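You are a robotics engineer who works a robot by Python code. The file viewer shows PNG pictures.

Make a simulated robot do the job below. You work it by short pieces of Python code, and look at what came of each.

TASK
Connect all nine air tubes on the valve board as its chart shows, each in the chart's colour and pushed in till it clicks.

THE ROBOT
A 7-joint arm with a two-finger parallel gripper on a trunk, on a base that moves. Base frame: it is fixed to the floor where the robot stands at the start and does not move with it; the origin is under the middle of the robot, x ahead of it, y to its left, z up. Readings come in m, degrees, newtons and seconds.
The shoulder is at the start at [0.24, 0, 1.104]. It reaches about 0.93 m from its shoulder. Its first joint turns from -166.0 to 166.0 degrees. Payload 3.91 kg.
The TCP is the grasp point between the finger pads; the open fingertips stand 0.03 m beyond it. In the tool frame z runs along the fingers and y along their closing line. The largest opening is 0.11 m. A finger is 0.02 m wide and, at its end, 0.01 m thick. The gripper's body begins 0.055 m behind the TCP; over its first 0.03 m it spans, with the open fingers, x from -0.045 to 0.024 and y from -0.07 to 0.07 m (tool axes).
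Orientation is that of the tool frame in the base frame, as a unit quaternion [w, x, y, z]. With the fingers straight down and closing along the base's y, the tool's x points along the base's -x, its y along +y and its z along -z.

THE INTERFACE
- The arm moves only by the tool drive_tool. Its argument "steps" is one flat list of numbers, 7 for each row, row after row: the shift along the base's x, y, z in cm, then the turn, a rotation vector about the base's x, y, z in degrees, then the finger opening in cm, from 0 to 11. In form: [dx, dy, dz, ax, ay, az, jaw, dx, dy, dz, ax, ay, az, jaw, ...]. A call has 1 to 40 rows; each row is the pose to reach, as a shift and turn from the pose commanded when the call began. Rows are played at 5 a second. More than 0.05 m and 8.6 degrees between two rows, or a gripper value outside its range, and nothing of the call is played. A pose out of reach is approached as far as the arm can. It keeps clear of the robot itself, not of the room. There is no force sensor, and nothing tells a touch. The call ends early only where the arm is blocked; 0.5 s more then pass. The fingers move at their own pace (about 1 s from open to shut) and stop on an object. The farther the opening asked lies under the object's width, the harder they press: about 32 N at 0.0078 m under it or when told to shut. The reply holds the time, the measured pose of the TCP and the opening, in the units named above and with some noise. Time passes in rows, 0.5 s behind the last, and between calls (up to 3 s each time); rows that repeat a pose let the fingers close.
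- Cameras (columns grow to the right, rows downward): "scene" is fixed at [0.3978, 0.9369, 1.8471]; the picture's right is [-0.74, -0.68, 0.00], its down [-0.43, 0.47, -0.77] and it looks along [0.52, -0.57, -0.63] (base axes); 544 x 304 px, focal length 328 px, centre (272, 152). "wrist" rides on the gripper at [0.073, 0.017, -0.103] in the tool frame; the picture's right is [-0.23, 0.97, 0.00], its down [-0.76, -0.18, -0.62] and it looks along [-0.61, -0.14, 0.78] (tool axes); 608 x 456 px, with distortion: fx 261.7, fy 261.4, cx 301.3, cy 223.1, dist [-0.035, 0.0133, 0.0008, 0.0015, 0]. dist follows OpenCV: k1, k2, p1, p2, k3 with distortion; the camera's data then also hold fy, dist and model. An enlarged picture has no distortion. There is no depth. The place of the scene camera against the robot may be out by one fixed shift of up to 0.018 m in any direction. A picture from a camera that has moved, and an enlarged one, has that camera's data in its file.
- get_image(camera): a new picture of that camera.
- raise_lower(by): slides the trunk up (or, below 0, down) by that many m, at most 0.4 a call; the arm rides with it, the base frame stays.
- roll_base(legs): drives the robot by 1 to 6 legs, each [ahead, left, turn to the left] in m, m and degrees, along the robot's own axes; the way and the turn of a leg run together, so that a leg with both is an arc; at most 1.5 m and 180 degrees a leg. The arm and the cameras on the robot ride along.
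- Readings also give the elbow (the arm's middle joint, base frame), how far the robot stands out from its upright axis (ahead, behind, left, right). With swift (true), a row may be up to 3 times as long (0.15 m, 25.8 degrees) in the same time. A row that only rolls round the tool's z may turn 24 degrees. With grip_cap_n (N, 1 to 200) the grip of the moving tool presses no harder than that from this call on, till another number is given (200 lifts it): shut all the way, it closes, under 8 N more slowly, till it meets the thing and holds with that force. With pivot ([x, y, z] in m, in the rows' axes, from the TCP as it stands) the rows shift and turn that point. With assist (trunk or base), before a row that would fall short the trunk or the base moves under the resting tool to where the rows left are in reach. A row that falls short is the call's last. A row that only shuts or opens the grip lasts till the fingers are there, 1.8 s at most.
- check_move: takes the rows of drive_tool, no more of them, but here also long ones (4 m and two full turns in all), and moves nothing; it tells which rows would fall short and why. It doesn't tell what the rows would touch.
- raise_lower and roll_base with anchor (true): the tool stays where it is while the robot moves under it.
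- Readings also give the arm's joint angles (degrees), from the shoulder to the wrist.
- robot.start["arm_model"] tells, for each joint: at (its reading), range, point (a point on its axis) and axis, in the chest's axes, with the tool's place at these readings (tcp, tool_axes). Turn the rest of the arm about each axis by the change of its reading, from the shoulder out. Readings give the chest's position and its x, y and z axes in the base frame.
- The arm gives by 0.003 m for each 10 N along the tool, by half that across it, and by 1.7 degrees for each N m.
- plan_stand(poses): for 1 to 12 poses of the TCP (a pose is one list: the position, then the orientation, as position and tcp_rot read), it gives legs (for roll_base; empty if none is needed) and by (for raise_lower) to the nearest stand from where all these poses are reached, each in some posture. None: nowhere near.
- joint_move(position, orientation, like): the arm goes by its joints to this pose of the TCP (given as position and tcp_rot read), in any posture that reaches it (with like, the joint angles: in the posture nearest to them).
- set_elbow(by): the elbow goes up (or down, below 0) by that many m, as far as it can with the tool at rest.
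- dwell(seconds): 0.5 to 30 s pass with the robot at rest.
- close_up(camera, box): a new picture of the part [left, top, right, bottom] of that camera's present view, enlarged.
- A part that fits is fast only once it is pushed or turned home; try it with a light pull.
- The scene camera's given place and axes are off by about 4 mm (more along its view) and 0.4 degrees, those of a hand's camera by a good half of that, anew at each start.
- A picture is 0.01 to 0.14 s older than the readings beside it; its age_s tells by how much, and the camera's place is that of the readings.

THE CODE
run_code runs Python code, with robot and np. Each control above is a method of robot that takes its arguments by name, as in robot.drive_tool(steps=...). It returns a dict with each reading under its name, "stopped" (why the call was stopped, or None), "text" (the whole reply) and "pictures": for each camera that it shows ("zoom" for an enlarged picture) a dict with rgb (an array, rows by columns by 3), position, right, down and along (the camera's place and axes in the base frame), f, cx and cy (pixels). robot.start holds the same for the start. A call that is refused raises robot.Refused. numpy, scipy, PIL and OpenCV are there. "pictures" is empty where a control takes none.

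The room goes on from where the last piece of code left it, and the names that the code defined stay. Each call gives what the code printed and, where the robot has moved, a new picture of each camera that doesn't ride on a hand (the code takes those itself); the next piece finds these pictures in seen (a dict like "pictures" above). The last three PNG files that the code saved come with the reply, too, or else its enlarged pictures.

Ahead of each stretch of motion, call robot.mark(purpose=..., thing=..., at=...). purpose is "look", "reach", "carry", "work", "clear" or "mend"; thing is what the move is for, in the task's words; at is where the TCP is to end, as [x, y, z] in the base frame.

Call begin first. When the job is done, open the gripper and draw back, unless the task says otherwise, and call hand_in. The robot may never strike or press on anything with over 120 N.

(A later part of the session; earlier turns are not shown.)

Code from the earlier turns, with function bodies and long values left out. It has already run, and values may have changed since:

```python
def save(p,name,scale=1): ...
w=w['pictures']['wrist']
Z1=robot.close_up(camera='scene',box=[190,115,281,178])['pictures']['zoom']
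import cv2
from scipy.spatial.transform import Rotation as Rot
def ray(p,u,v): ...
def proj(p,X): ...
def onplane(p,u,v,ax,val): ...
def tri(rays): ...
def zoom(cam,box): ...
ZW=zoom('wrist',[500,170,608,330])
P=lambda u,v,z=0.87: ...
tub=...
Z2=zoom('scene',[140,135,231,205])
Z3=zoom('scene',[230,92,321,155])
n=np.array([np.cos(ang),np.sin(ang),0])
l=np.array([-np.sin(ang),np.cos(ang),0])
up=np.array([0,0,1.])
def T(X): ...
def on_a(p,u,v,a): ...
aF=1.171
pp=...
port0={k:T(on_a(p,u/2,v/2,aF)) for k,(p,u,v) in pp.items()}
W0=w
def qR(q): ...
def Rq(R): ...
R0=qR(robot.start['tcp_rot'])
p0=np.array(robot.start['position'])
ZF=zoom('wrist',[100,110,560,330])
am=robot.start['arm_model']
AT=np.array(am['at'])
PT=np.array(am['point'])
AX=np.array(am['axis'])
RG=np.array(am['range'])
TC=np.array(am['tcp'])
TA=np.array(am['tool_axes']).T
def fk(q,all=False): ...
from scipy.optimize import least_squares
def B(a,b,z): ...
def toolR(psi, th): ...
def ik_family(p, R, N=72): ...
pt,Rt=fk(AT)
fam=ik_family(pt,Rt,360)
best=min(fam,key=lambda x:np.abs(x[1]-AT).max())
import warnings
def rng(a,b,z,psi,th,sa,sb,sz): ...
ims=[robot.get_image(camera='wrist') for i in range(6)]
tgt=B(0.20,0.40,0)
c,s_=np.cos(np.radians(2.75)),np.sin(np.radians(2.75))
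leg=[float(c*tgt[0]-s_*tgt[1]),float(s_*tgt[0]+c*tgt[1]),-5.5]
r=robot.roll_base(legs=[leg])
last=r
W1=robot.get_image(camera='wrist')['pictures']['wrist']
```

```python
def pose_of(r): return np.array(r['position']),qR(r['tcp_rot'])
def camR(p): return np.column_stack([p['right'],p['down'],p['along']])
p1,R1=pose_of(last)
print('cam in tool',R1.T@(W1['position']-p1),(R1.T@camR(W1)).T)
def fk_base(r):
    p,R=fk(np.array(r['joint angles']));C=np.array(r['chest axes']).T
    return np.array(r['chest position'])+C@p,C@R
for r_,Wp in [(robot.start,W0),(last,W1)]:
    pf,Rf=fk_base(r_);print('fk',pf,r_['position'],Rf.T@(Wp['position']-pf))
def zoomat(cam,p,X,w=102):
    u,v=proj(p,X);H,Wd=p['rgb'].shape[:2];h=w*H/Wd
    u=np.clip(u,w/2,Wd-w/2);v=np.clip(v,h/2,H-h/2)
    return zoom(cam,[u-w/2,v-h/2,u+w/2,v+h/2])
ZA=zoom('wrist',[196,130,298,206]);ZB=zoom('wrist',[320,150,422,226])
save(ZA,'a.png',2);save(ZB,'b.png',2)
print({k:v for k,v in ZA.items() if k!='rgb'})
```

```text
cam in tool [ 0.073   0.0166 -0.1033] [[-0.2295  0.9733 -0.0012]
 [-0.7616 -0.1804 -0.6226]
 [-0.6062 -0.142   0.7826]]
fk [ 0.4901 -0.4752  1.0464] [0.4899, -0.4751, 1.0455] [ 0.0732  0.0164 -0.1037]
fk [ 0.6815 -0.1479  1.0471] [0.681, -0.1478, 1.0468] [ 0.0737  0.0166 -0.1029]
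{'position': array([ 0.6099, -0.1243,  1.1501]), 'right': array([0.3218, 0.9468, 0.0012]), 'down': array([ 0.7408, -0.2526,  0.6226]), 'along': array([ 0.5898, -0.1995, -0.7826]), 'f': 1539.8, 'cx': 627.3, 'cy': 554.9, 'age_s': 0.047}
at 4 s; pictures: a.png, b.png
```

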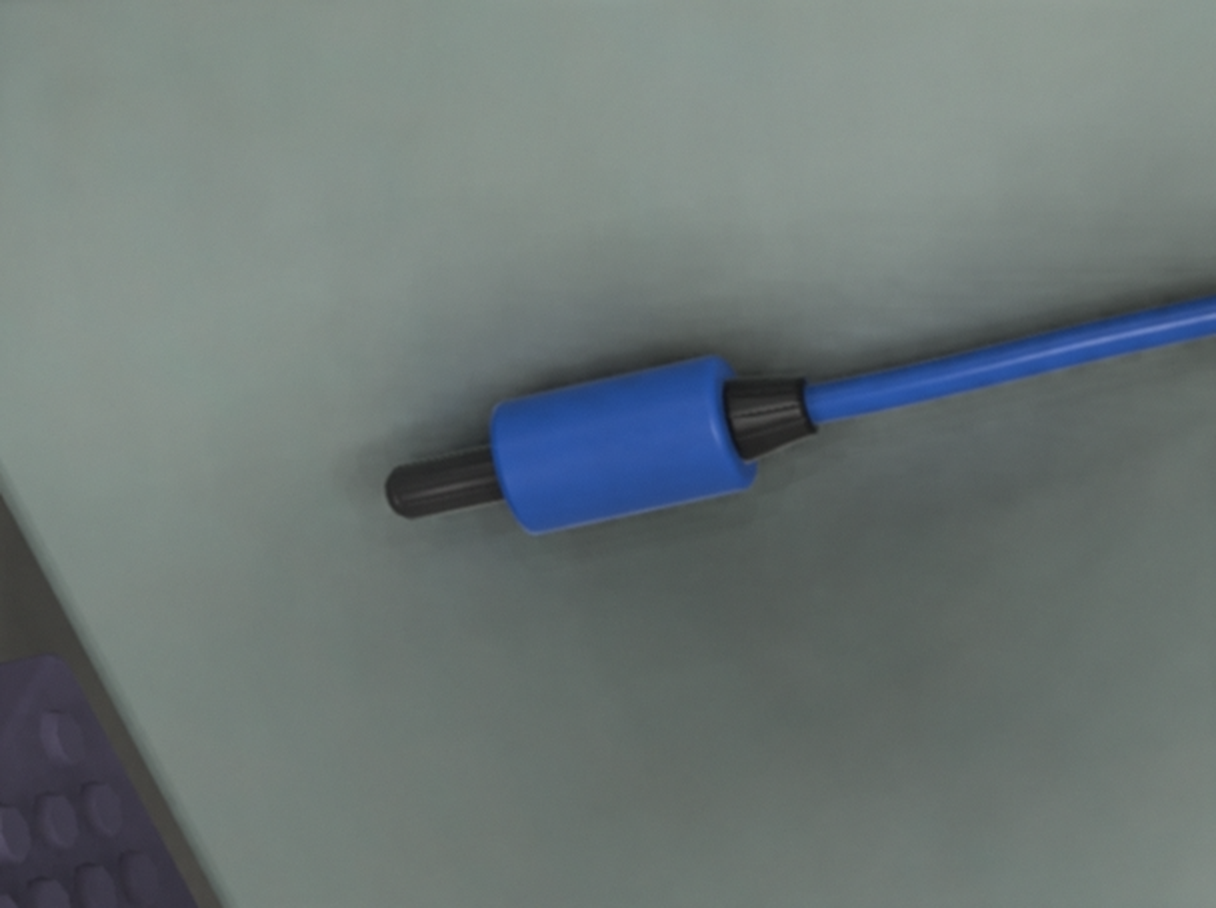

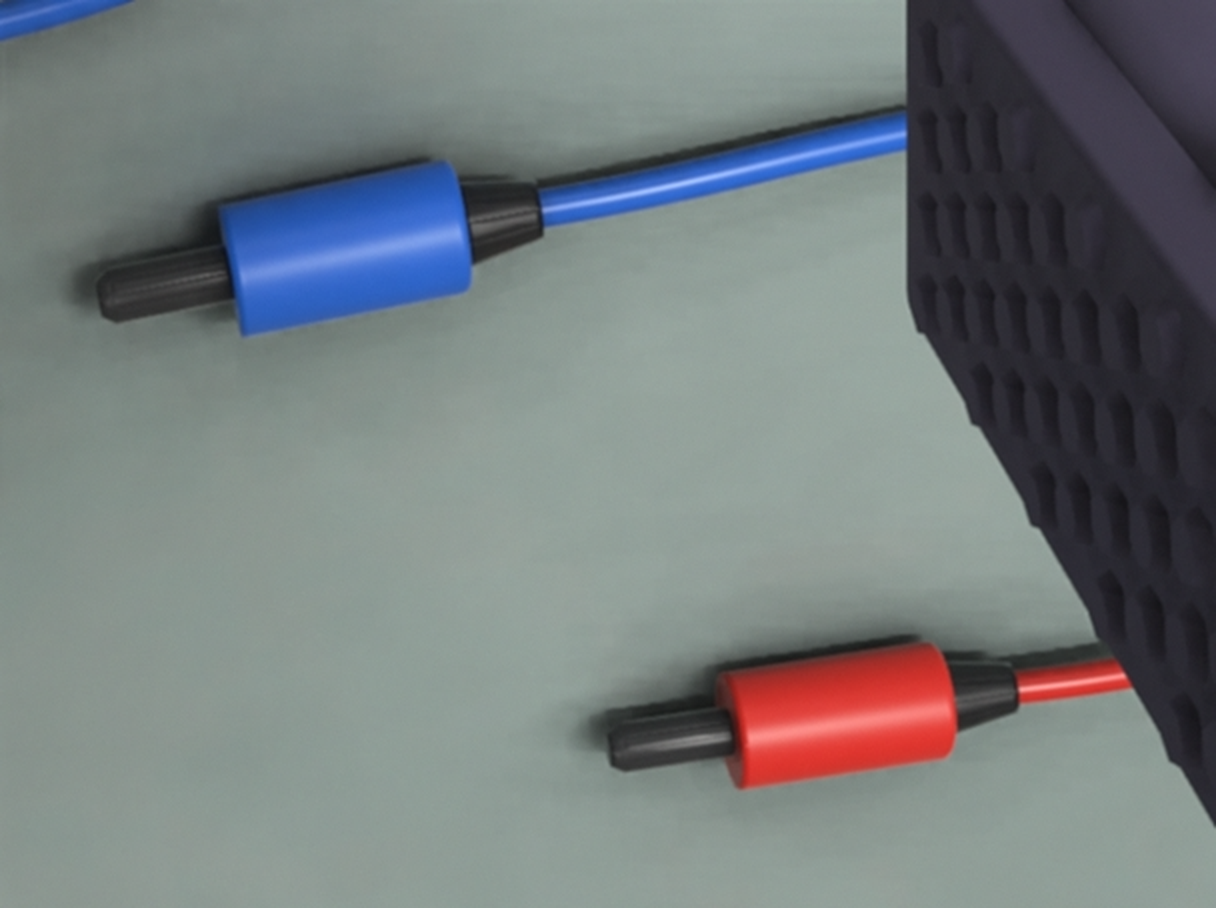

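```python
def cmask(rgb,col):
    x=cv2.GaussianBlur(rgb,(0,0),0.8).astype(float);R_,G_,B_=x[...,0],x[...,1],x[...,2];S=R_+G_+B_+30
    if col=='B': return ((B_-R_)/S>0.17)&((B_-G_)/S>0.08)
    if col=='R': return ((R_-G_)/S>0.16)&((R_-B_)/S>0.16)&(G_<0.6*R_+10)
    if col=='Y': return ((G_-B_)/S>0.13)&((R_-B_)/S>0.16)&(G_>0.6*R_)
def body_contour(p,col,X,k=None):
    m=cmask(p['rgb'],col).astype(np.uint8)
    u,v=proj(p,X);dep=(np.array(X)-p['position'])@p['along'];ppm=p['f']/dep
    m=cv2.morphologyEx(m,cv2.MORPH_CLOSE,np.ones((3,3),np.uint8))
    kk=int(0.0062*ppm)|1
    mo=cv2.morphologyEx(m,cv2.MORPH_OPEN,cv2.getStructuringElement(cv2.MORPH_ELLIPSE,(kk,kk)))
    nl,lab,st,cen=cv2.connectedComponentsWithStats(mo)
    if nl<2: return None
    i=1+np.argmin(np.linalg.norm(cen[1:]-[u,v],axis=1))
    kk2=int(0.003*ppm)|1
    mm=m&cv2.dilate((lab==i).astype(np.uint8),cv2.getStructuringElement(cv2.MORPH_ELLIPSE,(kk2,kk2)))
    cs,_=cv2.findContours(mm,cv2.RETR_EXTERNAL,cv2.CHAIN_APPROX_NONE)
    c=max(cs,key=cv2.contourArea)[:,0,:].astype(float)
    return c+0.5,cen[i]+0.5
def pj(p,X):
    d=(np.atleast_2d(X)-p['position'])@camR(p)
    return np.column_stack([p['cx']+p['f']*d[:,0]/d[:,2],p['cy']+p['f']*d[:,1]/d[:,2]])
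TT=np.linspace(0,2*np.pi,48,endpoint=False)
def circ(C,ax,r):
    e1=np.cross(ax,[0.01,0.02,1.]);e1/=np.linalg.norm(e1);e2=np.cross(ax,e1)
    return C+r*(np.outer(np.cos(TT),e1)+np.outer(np.sin(TT),e2))
def hull_sd(uv,pts):
    from scipy.spatial import ConvexHull
    E=ConvexHull(uv).equations
    return (pts@E[:,:2].T+E[:,2]).max(1)
def axv(psi,el): return np.array([np.cos(psi)*np.cos(el),np.sin(psi)*np.cos(el),np.sin(el)])
def body_uv(p,C,ax,r,L,ch=0.0005):
    return pj(p,np.vstack([circ(C+ax*(L/2-ch),ax,r),circ(C-ax*(L/2-ch),ax,r),circ(C+ax*L/2,ax,r-ch),circ(C-ax*L/2,ax,r-ch)]))
for col,X0,views in [('B',[0.7604,-0.130,0.87],[ZW,ZB]),('R',[0.8368,-0.089,0.87],[ZW,ZB])]:
    cs=[body_contour(p,col,X0)[0] for p in views]
    def res(x): return np.concatenate([hull_sd(body_uv(p,x[:3],axv(x[3],x[4]),x[5],x[6]),c)+0.5 for p,c in zip(views,cs)])
    o=least_squares(res,X0+[-1.66,0,0.0075,0.025],loss='cauchy',f_scale=1.0,x_scale=[.001,.001,.001,.03,.03,.001,.001])
    x=o.x;print(col,x[:3],np.degrees(x[3:5]),x[5:]*1000,np.median(np.abs(o.fun)))
    if col=='B':
        for uv in [(99,295),(230,273),(468,222),(542,207),(115,267),(118,321),(222,247),(230,299)]:
            Xp=onplane(ZB,uv[0]/2,uv[1]/2,2,x[2]);ax=axv(x[3],0);o_,d_=ray(ZB,uv[0]/2,uv[1]/2);nn=np.cross(ax,d_);nn/=np.linalg.norm(nn)
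            print((Xp-x[:3])@ax*1000,(o_-x[:3])@nn*1000)
```

```text
B [ 0.7648 -0.142   0.8632] [-97.3716   2.5469] [ 6.7517 75.1461] 0.3908616626528101
-0.31136505267971365 -0.3167793640034968
-13.83724273344415 -0.1654570983764145
-38.15420952239798 -0.9842979600986842
-45.600470173638264 -1.1512649505769579
-2.3495469539769287 -2.830957739555078
-1.8408373344154396 2.6348209800308346
-13.35579756764279 -2.899066244063314
-13.514199335758917 2.432208213052426
R [ 0.8432 -0.0755  0.8633] [-91.1403  -8.196 ] [ 6.6936 24.0684] 0.40931810138960145
at 4 s; pictures: none, as the robot has not moved
```

```python
def overlay(p,C,ax,r,L,c=None,sc=2,stem=(0.0027,0.0135)):
    im=cv2.resize(p['rgb'],None,fx=sc,fy=sc,interpolation=cv2.INTER_CUBIC)
    for CC,rr in [(C+ax*L/2,r),(C-ax*L/2,r),(C+ax*(L/2+stem[1]-0.001),stem[0])]:
        cv2.polylines(im,[np.round((pj(p,circ(CC,ax,rr))*sc-0.5)*16).astype(np.int32)],True,(255,0,255),1,cv2.LINE_AA,4)
    if c is not None:
        for q in c[::3]: cv2.circle(im,(int(q[0]*sc),int(q[1]*sc)),1,(0,255,0),-1)
    return im
fits={}
for col,X0,views in [('B',[0.7648,-0.116,0.863],[ZW,ZB]),('R',[0.8432,-0.0755,0.863],[ZW,ZB])]:
    cs=[body_contour(p,col,X0) for p in views]
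    X0=list(tri([ray(p,*c[1]) for p,c in zip(views,cs)])[0]);print(X0);cs=[c[0] for c in cs]
    def res(x): return np.concatenate([hull_sd(body_uv(p,x[:3],axv(x[3],x[4]),x[5],x[6]),c)+0.5 for p,c in zip(views,cs)])
    o=least_squares(res,X0+[-1.66,0,0.0067,0.024],loss='soft_l1',f_scale=0.7,x_scale=[.001,.001,.001,.03,.03,.001,.001])
    x=o.x;print(col,x[:3],np.degrees(x[3:5]),x[5:]*1000,np.median(np.abs(o.fun)))
    fits[col]=x
    save(overlay(ZB,x[:3],axv(x[3],x[4]),x[5],x[6],cs[1]),col+'.png')
```

```text
[np.float64(0.7700591887498568), np.float64(-0.116249812130902), np.float64(0.859740928924595)]
B [ 0.7685 -0.1163  0.8614] [-96.946    2.0631] [ 6.7829 23.5354] 0.3922291895877663
[np.float64(0.8469646106371916), np.float64(-0.07481530513290427), np.float64(0.8596917823573289)]
R [ 0.8434 -0.0755  0.863 ] [-91.121   -8.1727] [ 6.6918 24.0938] 0.46848845890244206
at 4 s; pictures: B.png, R.png
```

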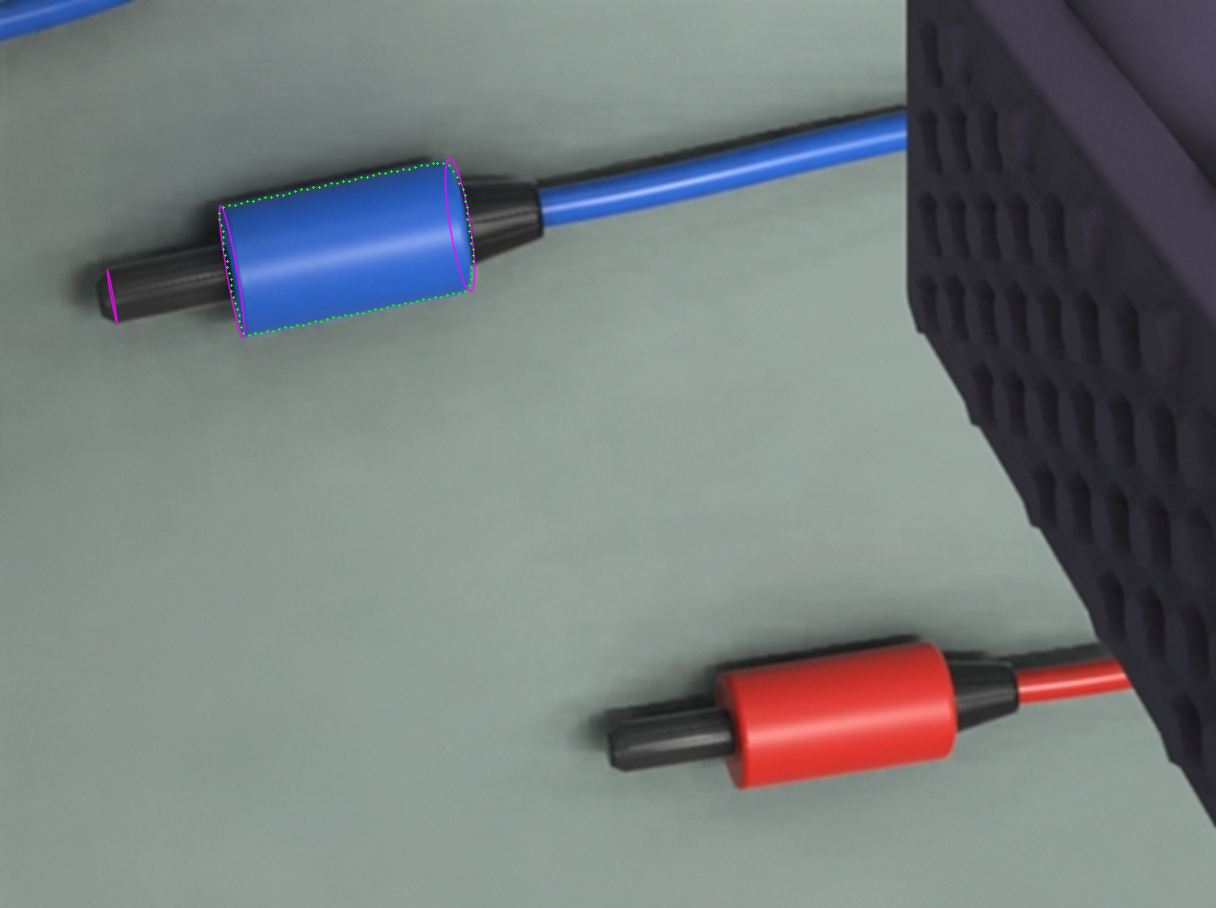

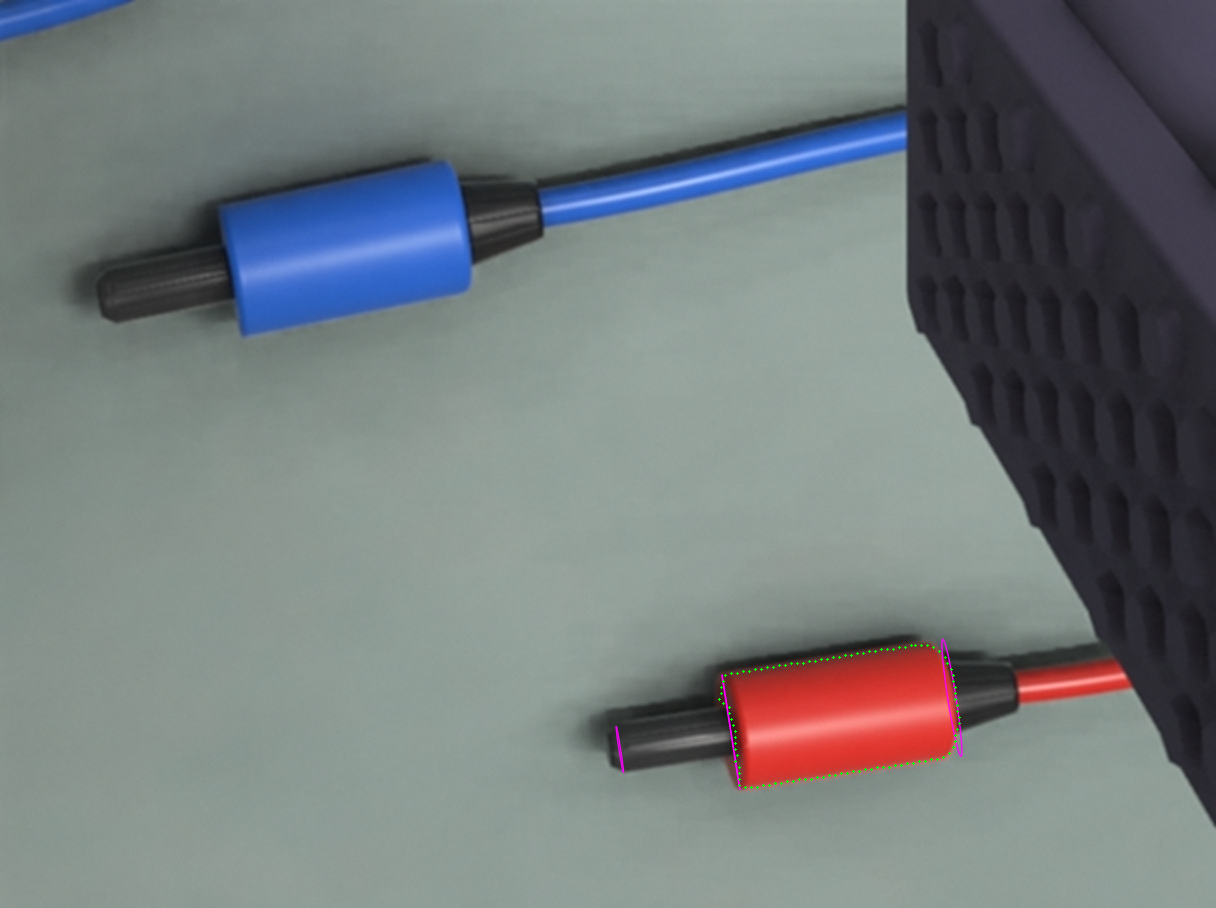

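```python
ZL=zoom('wrist',[150,170,252,246]);ZR=zoom('wrist',[370,125,472,201])
def bright(p,g=0.6): return (255*(p['rgb']/255.)**g).astype(np.uint8)
save(bright(ZL),'a.png',2);save(bright(ZR),'b.png',2)
```

```text
at 4 s; pictures: a.png, b.png
```

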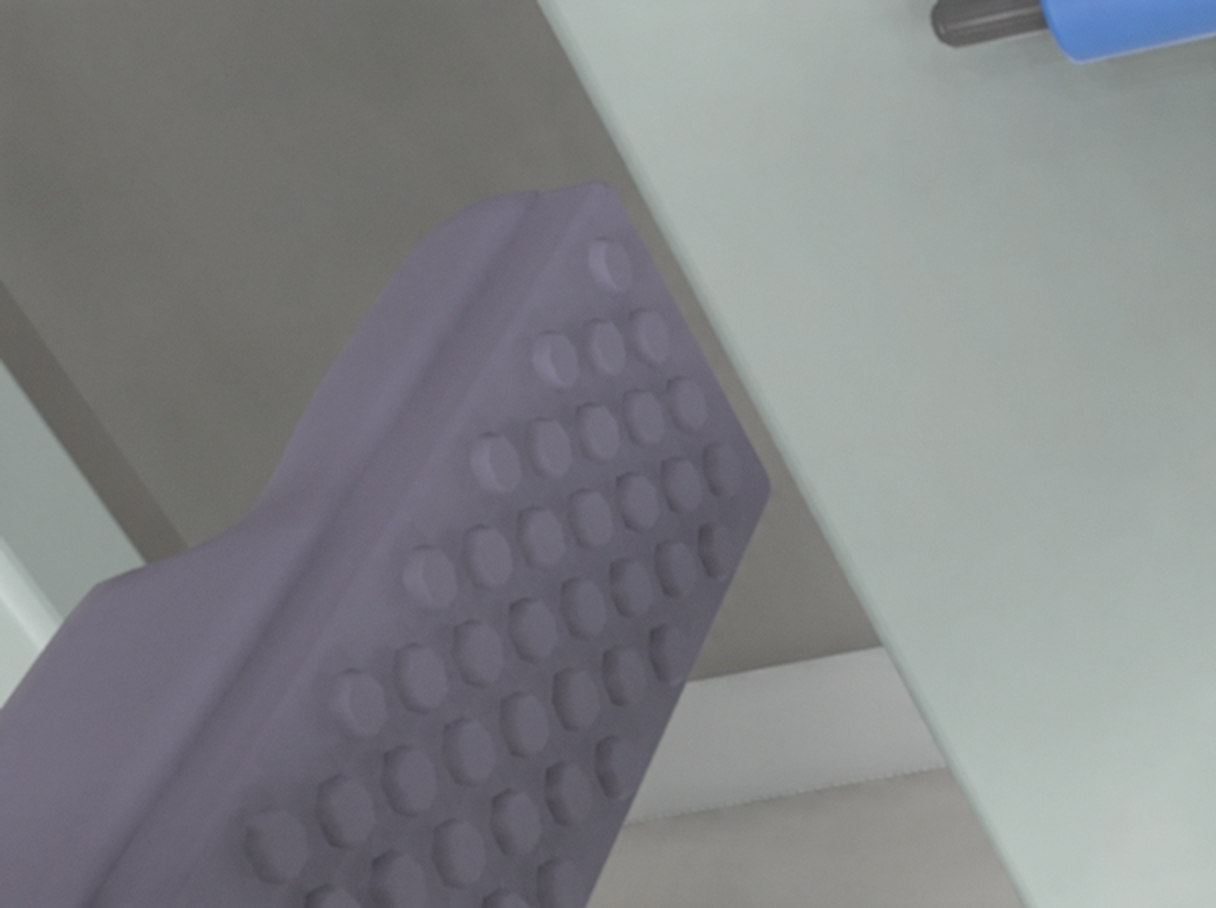

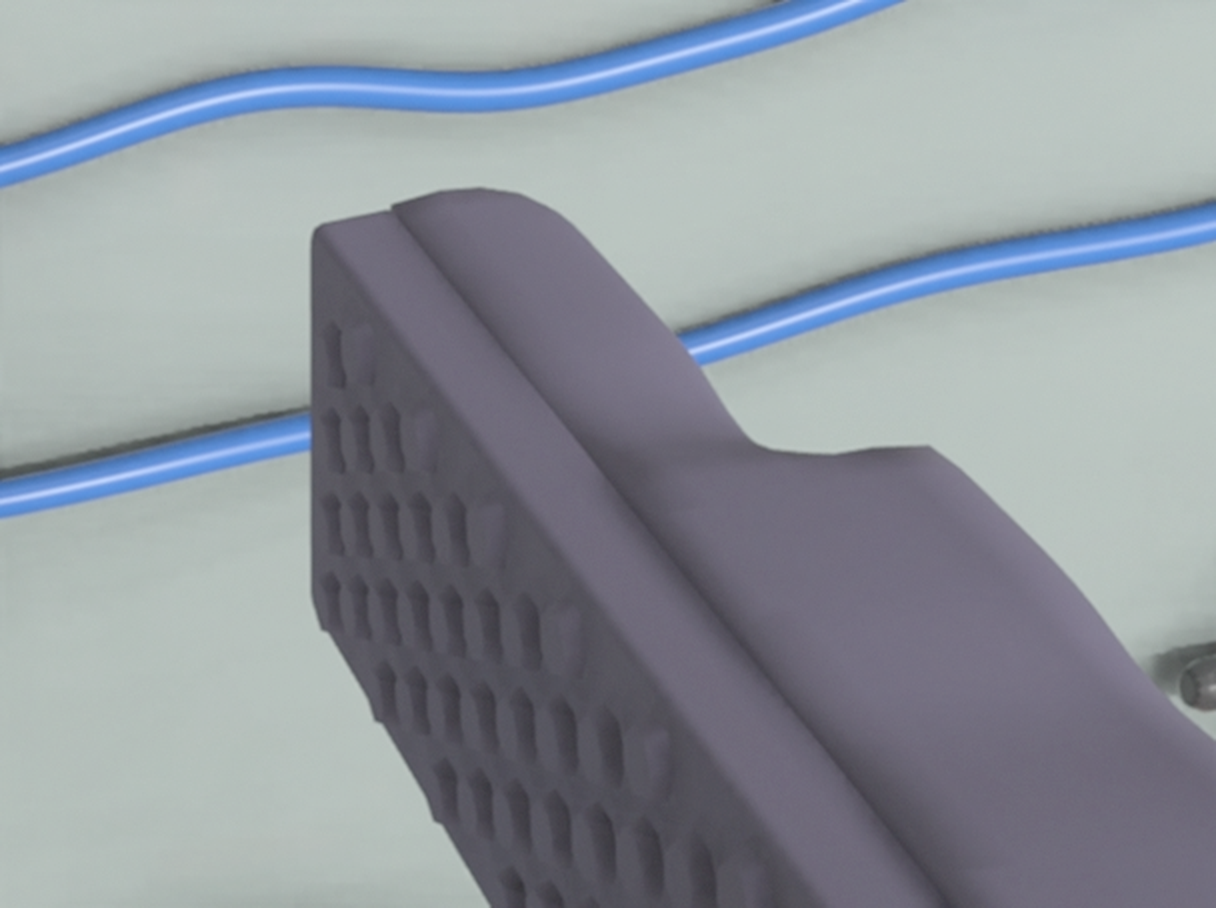

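```python
def orth(M): U,_,Vt=np.linalg.svd(M);return U@Vt
Rt1=Rot.from_rotvec([0,0,np.arctan2(0.0952,0.9955)*-1]).as_matrix()
Rc=orth(fk_base(last)[1].T@camR(W1)+R1.T@camR(W1)+fk_base(robot.start)[1].T@camR(W0)+R0.T@camR(W0));tc=np.array([0.0731,0.0166,-0.1033])
print(Rc.T)
def tool_from(p):
    R=orth(camR(p))@Rc.T; return p['position']-R@tc,R
def tray(p,u,v):
    pt_,Rt_=tool_from(p);o,d=ray(p,u,v);return Rt_.T@(o-pt_),Rt_.T@d
for gap in (0.1102,0.1115):
  for a,b in [((609,183),(313,229)),((772,486),(311,595))]:
    o1,d1=tray(ZL,a[0]/2,a[1]/2);o2,d2=tray(ZR,b[0]/2,b[1]/2)
    print(gap,tri([(o1+[0,gap/2,0],d1),(o2-[0,gap/2,0],d2)]))
```

```text
[[-0.2279  0.9737 -0.0009]
 [-0.7618 -0.1789 -0.6226]
 [-0.6064 -0.1412  0.7825]]
0.1102 (array([ 0.0119, -0.0022,  0.0279]), [np.float64(0.0002957564678095746), np.float64(0.0002957564678095741)])
0.1102 (array([-0.0068, -0.0023,  0.0281]), [np.float64(0.00012039199650144631), np.float64(0.00012039199650144075)])
0.1115 (array([ 0.0112, -0.0024,  0.0295]), [np.float64(0.00029924542795614964), np.float64(0.00029924542795614715)])
0.1115 (array([-0.0077, -0.0026,  0.0296]), [np.float64(0.00012181222876508633), np.float64(0.00012181222876506568)])
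at 4 s; pictures: none, as the robot has not moved
```

```python
from scipy.spatial.transform import Slerp
from scipy.ndimage import gaussian_filter1d
dtc=np.array([-0.002,0.0024,0.001])   # camera mount correction (tool axes)
dRc=np.eye(3)
def fixcam(p):
    p=dict(p);pt_,Rt_=tool_from(p);p['tp'],p['tR']=pt_,Rt_;p['raw']=(p['position'],p['right'],p['down'],p['along'])
    p['position']=pt_+Rt_@(tc+dtc);C=Rt_@dRc@Rc;p['right'],p['down'],p['along']=C.T
    return p
def wrist(): return fixcam(robot.get_image(camera='wrist')['pictures']['wrist'])
def wzoom(X,w=102,W=None):
    W=W or wrist();return fixcam(zoomat('wrist',W,X,w))
def here():
    W=wrist();return W['tp'],W['tR']
JAW=11.0
def rows_for(wps,p0,R0,j0,v=0.04,w=7.5,smooth=0.02,ease=2.0):
    Ps=[p0]+[np.array(x[0]) for x in wps];Rs=[R0]+[x[1] for x in wps];Js=[j0]+[x[2] for x in wps]
    Vs=[x[3] if len(x)>3 else v for x in wps]
    d=[max(np.linalg.norm(Ps[i+1]-Ps[i])/Vs[i],np.degrees(Rot.from_matrix(Rs[i+1]@Rs[i].T).magnitude())/w,0.05) for i in range(len(wps))]
    s=np.concatenate([[0],np.cumsum(d)]);Tt=s[-1]
    M=int(Tt*20)+2;ss=np.linspace(0,Tt,M)
    Pd=np.column_stack([np.interp(ss,s,np.array(Ps)[:,k]) for k in range(3)])
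    Q=Slerp(s,Rot.from_matrix(np.array(Rs)))(np.clip(ss,0,Tt)).as_quat()
    for i in range(1,M):
        if Q[i]@Q[i-1]<0: Q[i]*=-1
    Jd=np.interp(ss,s,Js)
    pad=int(ease*10)
    A=np.column_stack([Pd,Q,Jd]);A=np.vstack([np.repeat(A[:1],pad,0),A,np.repeat(A[-1:],pad,0)])
    if pad:
        ker=np.ones(2*pad+1)/(2*pad+1);Ap=np.vstack([np.repeat(A[:1],pad,0),A,np.repeat(A[-1:],pad,0)])
        A=np.column_stack([np.convolve(Ap[:,k],ker,'valid') for k in range(8)])
    N=max(1,int(np.ceil((len(A)-1)/20)));idx=np.linspace(0,len(A)-1,N+1)[1:]
    A=np.column_stack([np.interp(idx,np.arange(len(A)),A[:,k]) for k in range(8)])
    out=[]
    for a in A:
        rv=(Rot.from_quat(a[3:7])*Rot.from_matrix(R0).inv()).as_rotvec(degrees=True)
        out.append(list((a[:3]-p0)*100)+list(rv)+[float(np.clip(a[7],0,11))])
    return np.array(out)
def flat(r): return [round(float(x),4) for x in np.array(r).ravel()]
def brief(r):
    print('t',r['clock'],'stop',r['stopped'],'pos',T(r['position']),'open',r['opening'],'q',r['joint angles'],'elb',T(r['elbow']),'chestz',r['chest position'][2])
LOG=[]
def play(rows,**kw):
    global JAW,last
    r=robot.drive_tool(steps=flat(rows),**kw);JAW=float(rows[-1][6]);last=r;LOG.append(r['text']);brief(r)
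    extra=[x for x in r['text'].split('\n') if x.split(':')[0] not in r]
    if extra: print(extra)
    return r
def go(wps,check=False,base=None,**kw):
    p0,R0=base or here();rows=rows_for(wps,p0,R0,JAW,**kw)
    if check: print(len(rows),robot.check_move(steps=flat(rows))['text']);return rows
    return play(rows)
def mark(pu,th,at): robot.mark(purpose=pu,thing=th,at=[round(float(x),4) for x in at])
TH=35
def tcp_for_tip(tip,R): return np.array(tip)-0.03*R[:,2]
Rg=toolR(-96,TH);Xp=np.array([1.008,-0.062,0.861])
hov=tcp_for_tip(Xp,Rg)-0.06*Rg[:,2]
rows=go([(hov,Rg,3.2)],check=True)
```

```text
15 every row is in reach
at 4 s; pictures: scene
```

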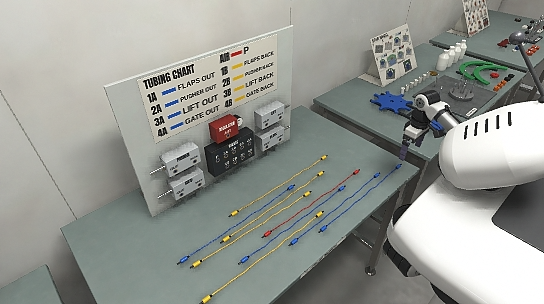

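```python
mark('reach','first yellow air tube, right plug',hov)
r=play(rows)
W2=wrist();print('err',(W2['tp']-hov)*1000,Rot.from_matrix(W2['tR']@Rg.T).as_rotvec(degrees=True))
save(W2,'a.png',2);Zh=wzoom(Xp,140,W2);save(Zh,'b.png',2)
```

```text
t 7.6 stop None pos [1.0114 0.086  0.935 ] open 0.0361 q [57.3, 96.5, -98.3, 78.7, 65.4, -96.1, 111.3] elb [0.6655 0.1088 1.1402] chestz 1.1051
err [ 1.844  -1.5433 -0.0836] [-0.0224 -0.0307 -0.1086]
at 8 s; pictures: scene, a.png, b.png
```

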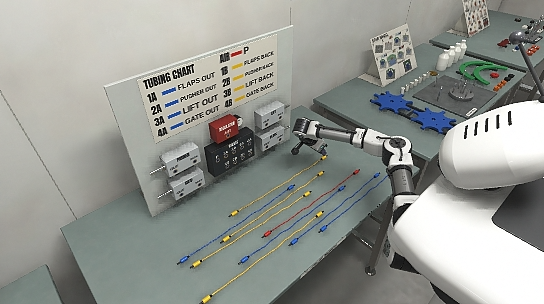

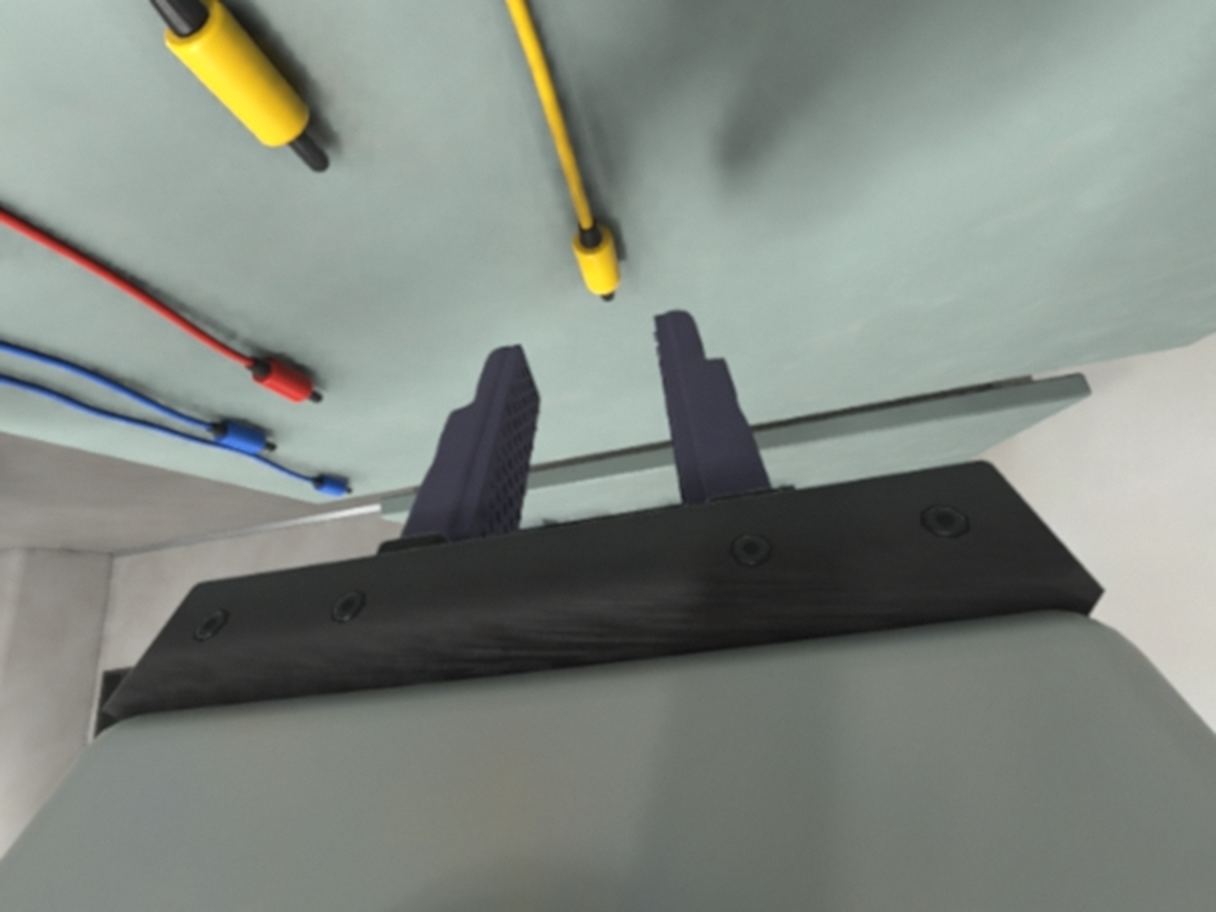

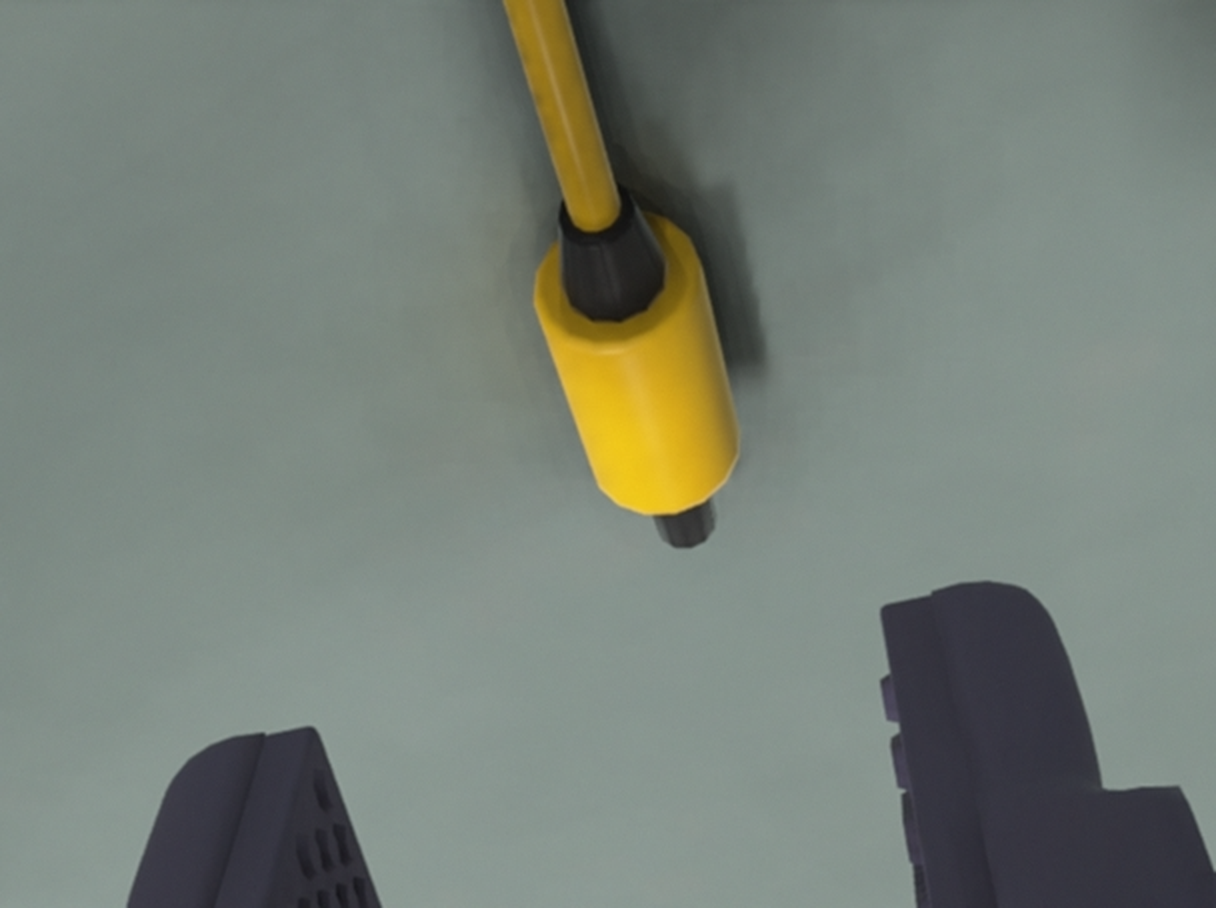

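```python
W2=wrist();print('err',(W2['tp']-hov)*1000,Rot.from_matrix(W2['tR']@Rg.T).as_rotvec(degrees=True))
def recam(p,dt,dR):
    q=dict(p);q['position']=p['tp']+p['tR']@(tc+dt);q['right'],q['down'],q['along']=(p['tR']@dR@Rc).T;return q
X_B4=onplane(fixcam(ZA),310,222,2,0.861)
guess={'Y1R':('Y',onplane(W2,299,132,2,0.861)),'RR':('R',np.array([0.846,-0.075,0.861])),'B3R':('B',np.array([0.7685,-0.1163,0.861])),'B4R':('B',X_B4)}
OBS=[]
def addobs(name,col,p,X):
    c=body_contour(p,col,X);OBS.append((name,p,c[0][::2]))
for k in guess:
    z=wzoom(guess[k][1],102,W2);addobs(k,guess[k][0],z,guess[k][1])
    if k=='Y1R': Zh=z
for k,p in [('RR',ZW),('B3R',ZW),('RR',ZB),('B3R',ZB),('B4R',ZA)]: addobs(k,guess[k][0],fixcam(p),guess[k][1])
names=list(guess)
def res(x):
    dt=x[:3];dR=Rot.from_rotvec(x[3:6]).as_matrix();z,r_,L_=x[6:9];out=[]
    for k,p,c in OBS:
        i=9+3*names.index(k);out.append((hull_sd(body_uv(recam(p,dt,dR),np.array([x[i],x[i+1],z]),axv(x[i+2],0),r_,L_),c)+0.5)*0.3)
    for a,b,X in [((609,183),(313,229),[0.0095,0,0.03]),((772,486),(311,595),[-0.0095,0,0.03])]:
        for pz,uv,sg in [(fixcam(ZL),a,-1),(fixcam(ZR),b,1)]:
            q=recam(pz,dt,dR);out.append((pj(q,pz['tp']+pz['tR']@(np.array(X)+[0,sg*0.0558,0]))[0]-np.array(uv)/2)/5)
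    out+= [dt/0.0025,x[3:6]/np.radians(0.25)]
    return np.concatenate(out)
x0=np.concatenate([dtc,np.zeros(3),[0.861,0.007,0.024]]+[[guess[k][1][0],guess[k][1][1],-1.66] for k in names])
o=least_squares(res,x0,loss='soft_l1',f_scale=0.5,x_scale=0.001*np.ones(len(x0)))
x=o.x;print(x[:3]*1000,np.degrees(x[3:6]),x[6:9],x[9:].reshape(-1,3),np.median(np.abs(o.fun))/0.3,o.fun[-14:])
```

```text
err [ 1.844  -1.5433 -0.0836] [-0.0224 -0.0307 -0.1086]
[-2.0537  1.1853  1.9428] [ 0.181  -0.1477 -0.1291] [0.8574 0.0067 0.0218] [[ 1.0105 -0.0629 -1.7011]
 [ 0.8496 -0.0744 -1.7424]
 [ 0.7726 -0.1157 -1.6796]
 [ 0.7286 -0.2325 -1.6821]] 1.3985151353083438 [ 1.4683 -0.412   4.4316 -1.588   1.5998 -0.2183  4.4101 -0.4424 -0.8215
  0.4741  0.7771  0.724  -0.5907 -0.5165]
at 8 s; pictures: 039_zoom.png, 040_zoom.png, 041_zoom.png
```

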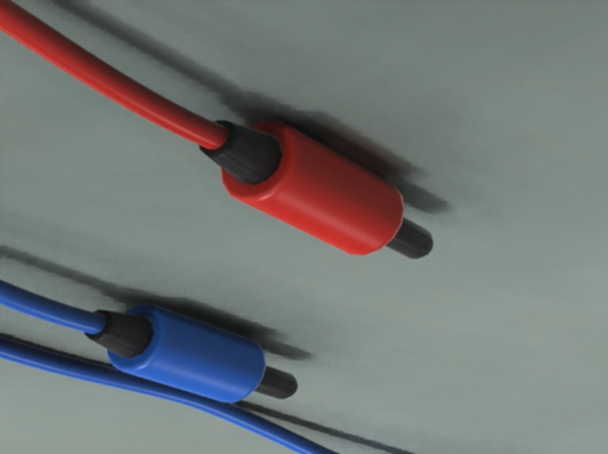

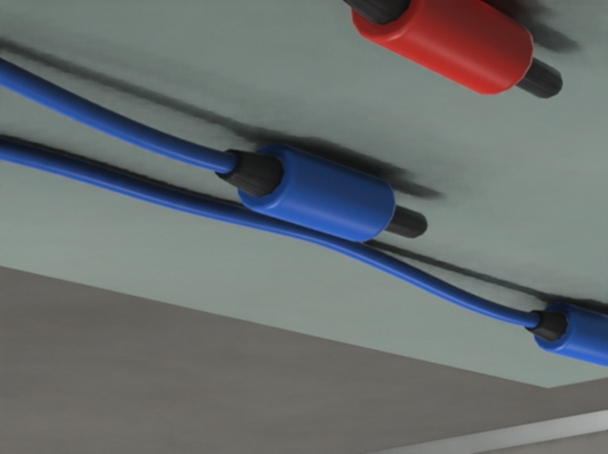

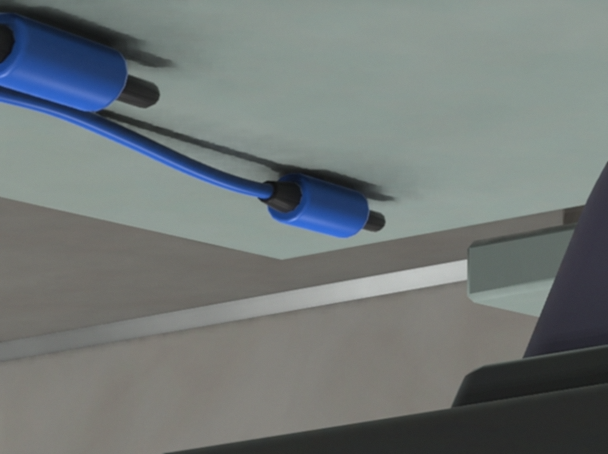

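```python
from scipy.ndimage import map_coordinates
from scipy.spatial import ConvexHull
def cscore(rgb,col):
    x=rgb.astype(float);R_,G_,B_=x[...,0],x[...,1],x[...,2]
    if col=='B': return B_-0.5*(R_+G_)
    if col=='R': return R_-0.5*(G_+B_)
    if col=='Y': return 0.5*(R_+G_)-B_
PR,PL,SR,SL=0.0069,0.0238,0.00275,0.014
def cone_uv(p,C,ax,L): return pj(p,np.vstack([circ(C-ax*L/2,ax,0.0048),circ(C-ax*(L/2+0.008),ax,0.003),circ(C-ax*(L/2+0.02),ax,0.003)]))
def stem_uv(p,C,ax,L,sr=None,sl=None):
    sr=sr or SR;sl=sl or SL
    return pj(p,np.vstack([circ(C+ax*L/2,ax,sr),circ(C+ax*(L/2+sl-0.0012),ax,sr),circ(C+ax*(L/2+sl),ax,sr-0.0009)]))
def outline(uv,step=3):
    V=uv[ConvexHull(uv).vertices];V2=np.vstack([V,V[:1]]);d=np.linalg.norm(np.diff(V2,axis=0),axis=1);s=np.concatenate([[0],np.cumsum(d)])
    ss=np.arange(0,s[-1],step);Pn=np.column_stack([np.interp(ss,s,V2[:,k]) for k in (0,1)])
    tg=np.roll(Pn,-1,0)-np.roll(Pn,1,0);tg/=np.linalg.norm(tg,axis=1)[:,None];N=np.column_stack([tg[:,1],-tg[:,0]])
    if np.mean(np.sum(N*(Pn-Pn.mean(0)),1))<0:N=-N
    return Pn,N
def edges(p,col,C,ax,rg=6,r=None,L=None,excl=None):
    r=r or PR;L=L or PL
    S=cv2.GaussianBlur(cscore(p['rgb'],col),(0,0),0.7);M=cmask(p['rgb'],col).astype(float)
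    Pn,N=outline(body_uv(p,C,ax,r,L));keep=np.ones(len(Pn),bool)
    if (p['position']-C)@ax< -L/2+0.01: keep&=hull_sd(cone_uv(p,C,ax,L),Pn)>3
    if (p['position']-C)@ax> L/2-0.01: keep&=hull_sd(stem_uv(p,C,ax,L),Pn)>3
    if excl is not None: keep&=excl(Pn)
    t=np.arange(-rg-4,rg+4.01,0.25);out=[]
    for q,nn in zip(Pn[keep],N[keep]):
        xy=q[None]+t[:,None]*nn-0.5
        if xy.min()<0 or xy[:,0].max()>S.shape[1]-1 or xy[:,1].max()>S.shape[0]-1: continue
        v=map_coordinates(S,xy.T[::-1],order=1);m=map_coordinates(M,xy.T[::-1],order=1)>0.5
        tr=np.where(m[:-1]&~m[1:])[0];tr=tr[(tr>=14)&(tr<len(t)-16)]
        if not len(tr): continue
        i=tr[np.argmin(np.abs(t[tr]))]
        if m[i+8:i+16].any(): continue
        g=np.clip(-(np.gradient(v)),0,None)[i-12:i+13];j=np.argmax(g);g=np.where(g>0.5*g[j],g,0)
        if g.sum()<=0: continue
        out.append(q+nn*(t[i-12:i+13]@g/g.sum()))
    return np.array(out).reshape(-1,2)
def fitplug(p,col,C,psi,z=None,el=0.,free_el=False,it=(10,5,3),excl=None):
    # z given -> fixed height
    x=np.array([C[0],C[1],C[2] if z is None else z,psi,el]);fr=[0,1,3]+([2] if z is None else [])+([4] if free_el else [])
    for rg in it:
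        e=edges(p,col,x[:3],axv(x[3],x[4]),rg,excl=excl)
        def res(y):
            xx=x.copy();xx[fr]=y;return hull_sd(body_uv(p,xx[:3],axv(xx[3],xx[4]),PR,PL),e)
        o=least_squares(res,x[fr],loss='soft_l1',f_scale=0.5,x_scale=np.array([.001,.001,.001,.03,.03])[fr]);x[fr]=o.x
    return x,e,np.sqrt(np.mean(np.clip(o.fun,-3,3)**2))
loc={}
E=[]
for k,p,c in OBS:
    i=9+3*names.index(k);q=recam(p,x[:3],Rot.from_rotvec(x[3:6]).as_matrix())
    xx,e,rms=fitplug(q,guess[k][0],[x[i],x[i+1],x[6]],x[i+2],z=x[6]);print(k,xx[:3],np.degrees(xx[3]),len(e),rms)
    xx,e,rms=fitplug(q,guess[k][0],xx[:3],xx[3],free_el=True,it=(4,3));print('   free',xx[:3],np.degrees(xx[3:]),len(e),rms)
    E.append((k,p,e))
    if k=='Y1R': save(overlay(q,xx[:3],axv(xx[3],xx[4]),PR,PL,e),'a.png')
    if k=='RR' and len(E)<4: save(overlay(q,xx[:3],axv(xx[3],xx[4]),PR,PL,e),'b.png')
```

```text
Y1R [ 1.0114 -0.0569  0.8574] -97.24639153187238 157 0.6616402592249161
   free [ 1.011  -0.0588  0.856 ] [-97.1132   0.8505] 156 0.3373192688443291
RR [ 0.85   -0.0724  0.8574] -98.06651435989782 137 0.8207487775355093
   free [ 0.8458 -0.0761  0.8548] [-94.7264   2.1743] 137 0.36269289382423103
B3R [ 0.7733 -0.1138  0.8574] -96.09112111722428 72 0.491778490089329
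   free [ 0.7686 -0.1175  0.8552] [-91.7061   2.4916] 73 0.4072165835114517
B4R [ 0.7297 -0.2289  0.8574] -96.16050779328903 75 0.3160739318534361
   free [ 0.73   -0.2286  0.8575] [-96.2582  -0.0579] 75 0.3258642149794979
RR [ 0.8499 -0.0765  0.8574] -99.10809487944596 47 0.7942040910909649
   free [ 0.8763 -0.0531  0.8396] [-87.7218  -8.8885] 46 0.5757396197751056
B3R [ 0.773  -0.118   0.8574] -96.35328207094287 50 0.7657594337329671
   free [ 0.7905 -0.1012  0.8431] [-88.3029  -7.8263] 51 0.5448423554516252
RR [ 0.8495 -0.0749  0.8574] -97.51797834965565 99 0.8142620289934954
   free [ 0.8553 -0.0735  0.8502] [-99.3273   2.3528] 98 0.6341293215619951
B3R [ 0.7728 -0.1159  0.8574] -95.54598857891901 111 0.6520510503250354
   free [ 0.7757 -0.1158  0.852 ] [-96.6698   1.9601] 109 0.2559287560209658
B4R [ 0.7287 -0.2316  0.8574] -95.58525748351704 105 0.48649192431545735
   free [ 0.73   -0.233   0.8541] [-95.5671  -0.1049] 104 0.37351869193068254
at 8 s; pictures: a.png, b.png
```

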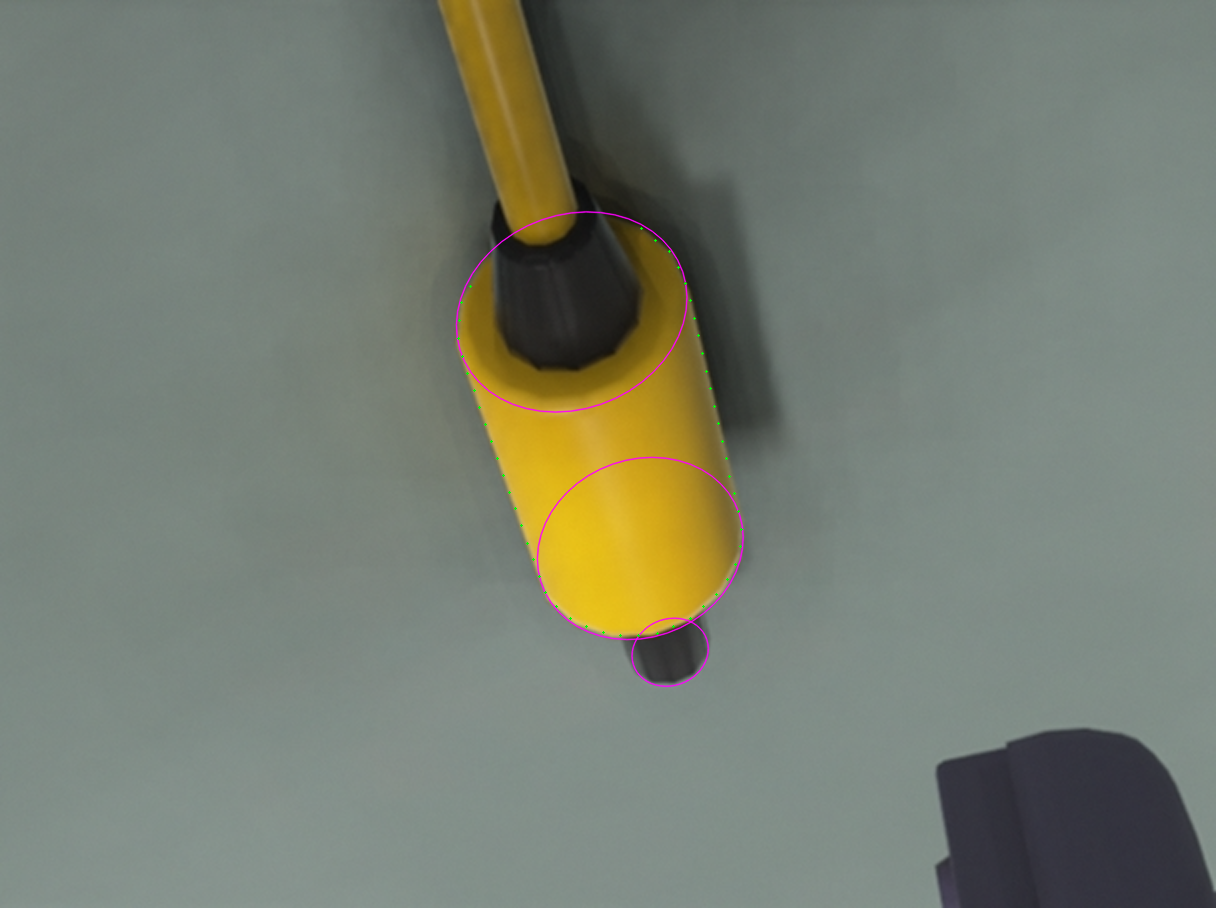

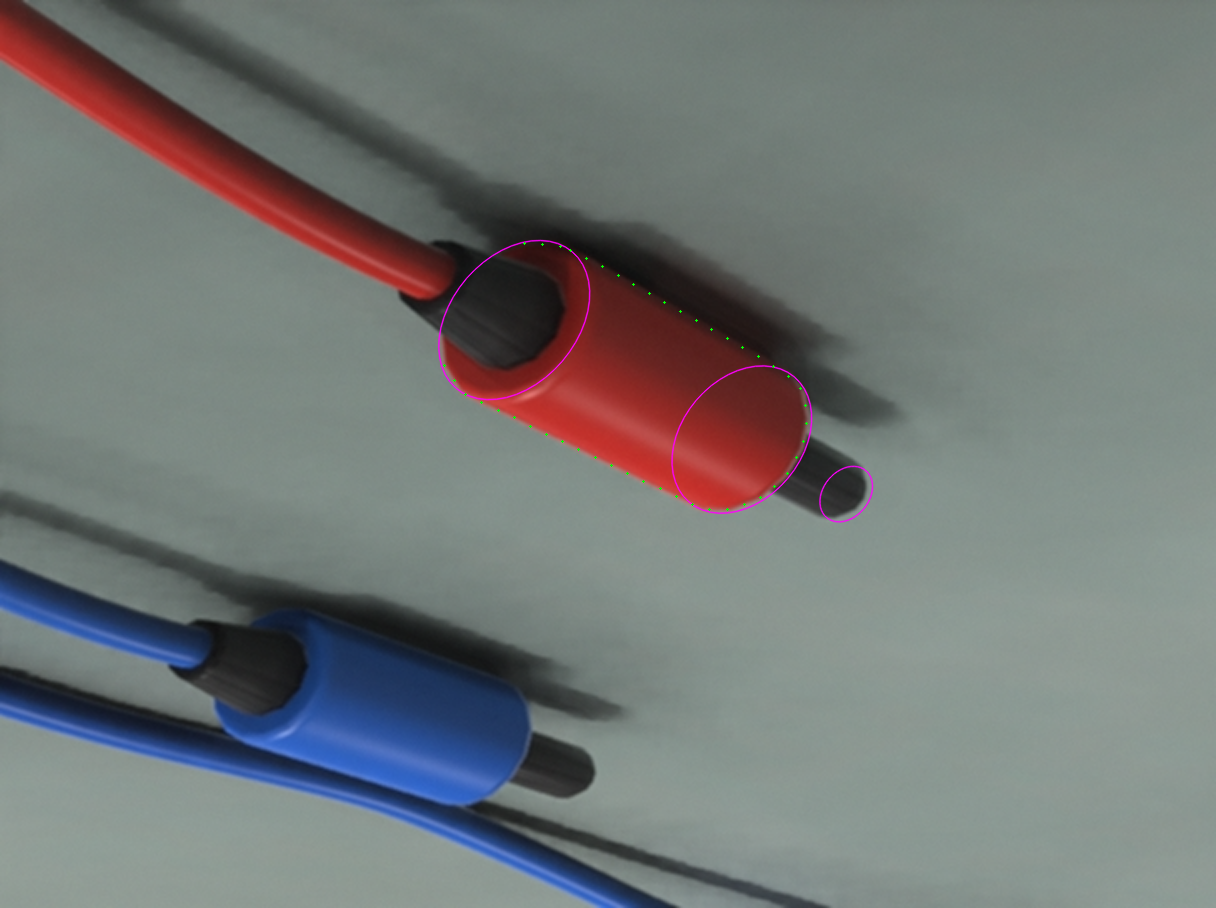

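```python
def vid(p): return tuple(np.round(p['tp'],4))
views=sorted(set(vid(p) for k,p,e in E))
def res(x):
    dt=x[:3];dR=Rot.from_rotvec(x[3:6]).as_matrix();z,r_,L_=x[6:9];out=[];nv=9+3*len(names);V=x[nv:].reshape(-1,3)
    for k,p,c in E:
        i=9+3*names.index(k);q=recam(p,dt,dR);q['position']=q['position']+V[views.index(vid(p))]
        out.append(hull_sd(body_uv(q,np.array([x[i],x[i+1],z]),axv(x[i+2],0),r_,L_),c)*0.5)
    for a,b,X in [((609,183),(313,229),[0.0095,0,0.03]),((772,486),(311,595),[-0.0095,0,0.03])]:
        for pz,uv,sg in [(fixcam(ZL),a,-1),(fixcam(ZR),b,1)]:
            q=recam(pz,dt,dR);out.append((pj(q,pz['tp']+pz['tR']@(np.array(X)+[0,sg*0.0558,0]))[0]-np.array(uv)/2)/5)
    out+= [V.ravel()/0.0005,dt/0.0025,x[3:6]/np.radians(0.25)]
    return np.concatenate(out)
x0=np.concatenate([x[:21],np.zeros(3*len(views))])
o=least_squares(res,x0,x_scale=0.001*np.ones(len(x0)))
x=o.x;print(x[:3]*1000,np.degrees(x[3:6]),x[6:9]*1000,x[9:21].reshape(-1,3),x[21:]*1000,np.median(np.abs(o.fun))/0.5,o.fun[-23:])
print(np.sqrt(np.diag(np.linalg.inv(o.jac.T@o.jac)))[:9]*1000)
```

```text
[-1.2097  2.5888  0.4062] [ 0.1952 -0.1317 -0.2594] [857.2672   6.8325  23.9696] [[ 1.0127 -0.0563 -1.6949]
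 [ 0.8502 -0.0724 -1.7014]
 [ 0.7732 -0.1141 -1.6656]
 [ 0.7291 -0.2306 -1.6667]] [-0.0153 -0.0316  0.0183  0.1785 -0.0027  0.2882 -0.1632  0.0343 -0.3065] 0.28899337901248856 [ 0.2596 -0.1722 -0.0551 -0.0838  0.2138 -0.3189  0.1885  0.4628 -0.0306
 -0.0632  0.0365  0.3569 -0.0054  0.5764 -0.3263  0.0686 -0.6129 -0.4839
  1.0355  0.1625  0.7806 -0.5268 -1.0377]
[0.3437 0.3201 0.5544 0.579  0.8576 1.0765 0.5432 0.0194 0.0914]
at 8 s; pictures: none, as the robot has not moved
```

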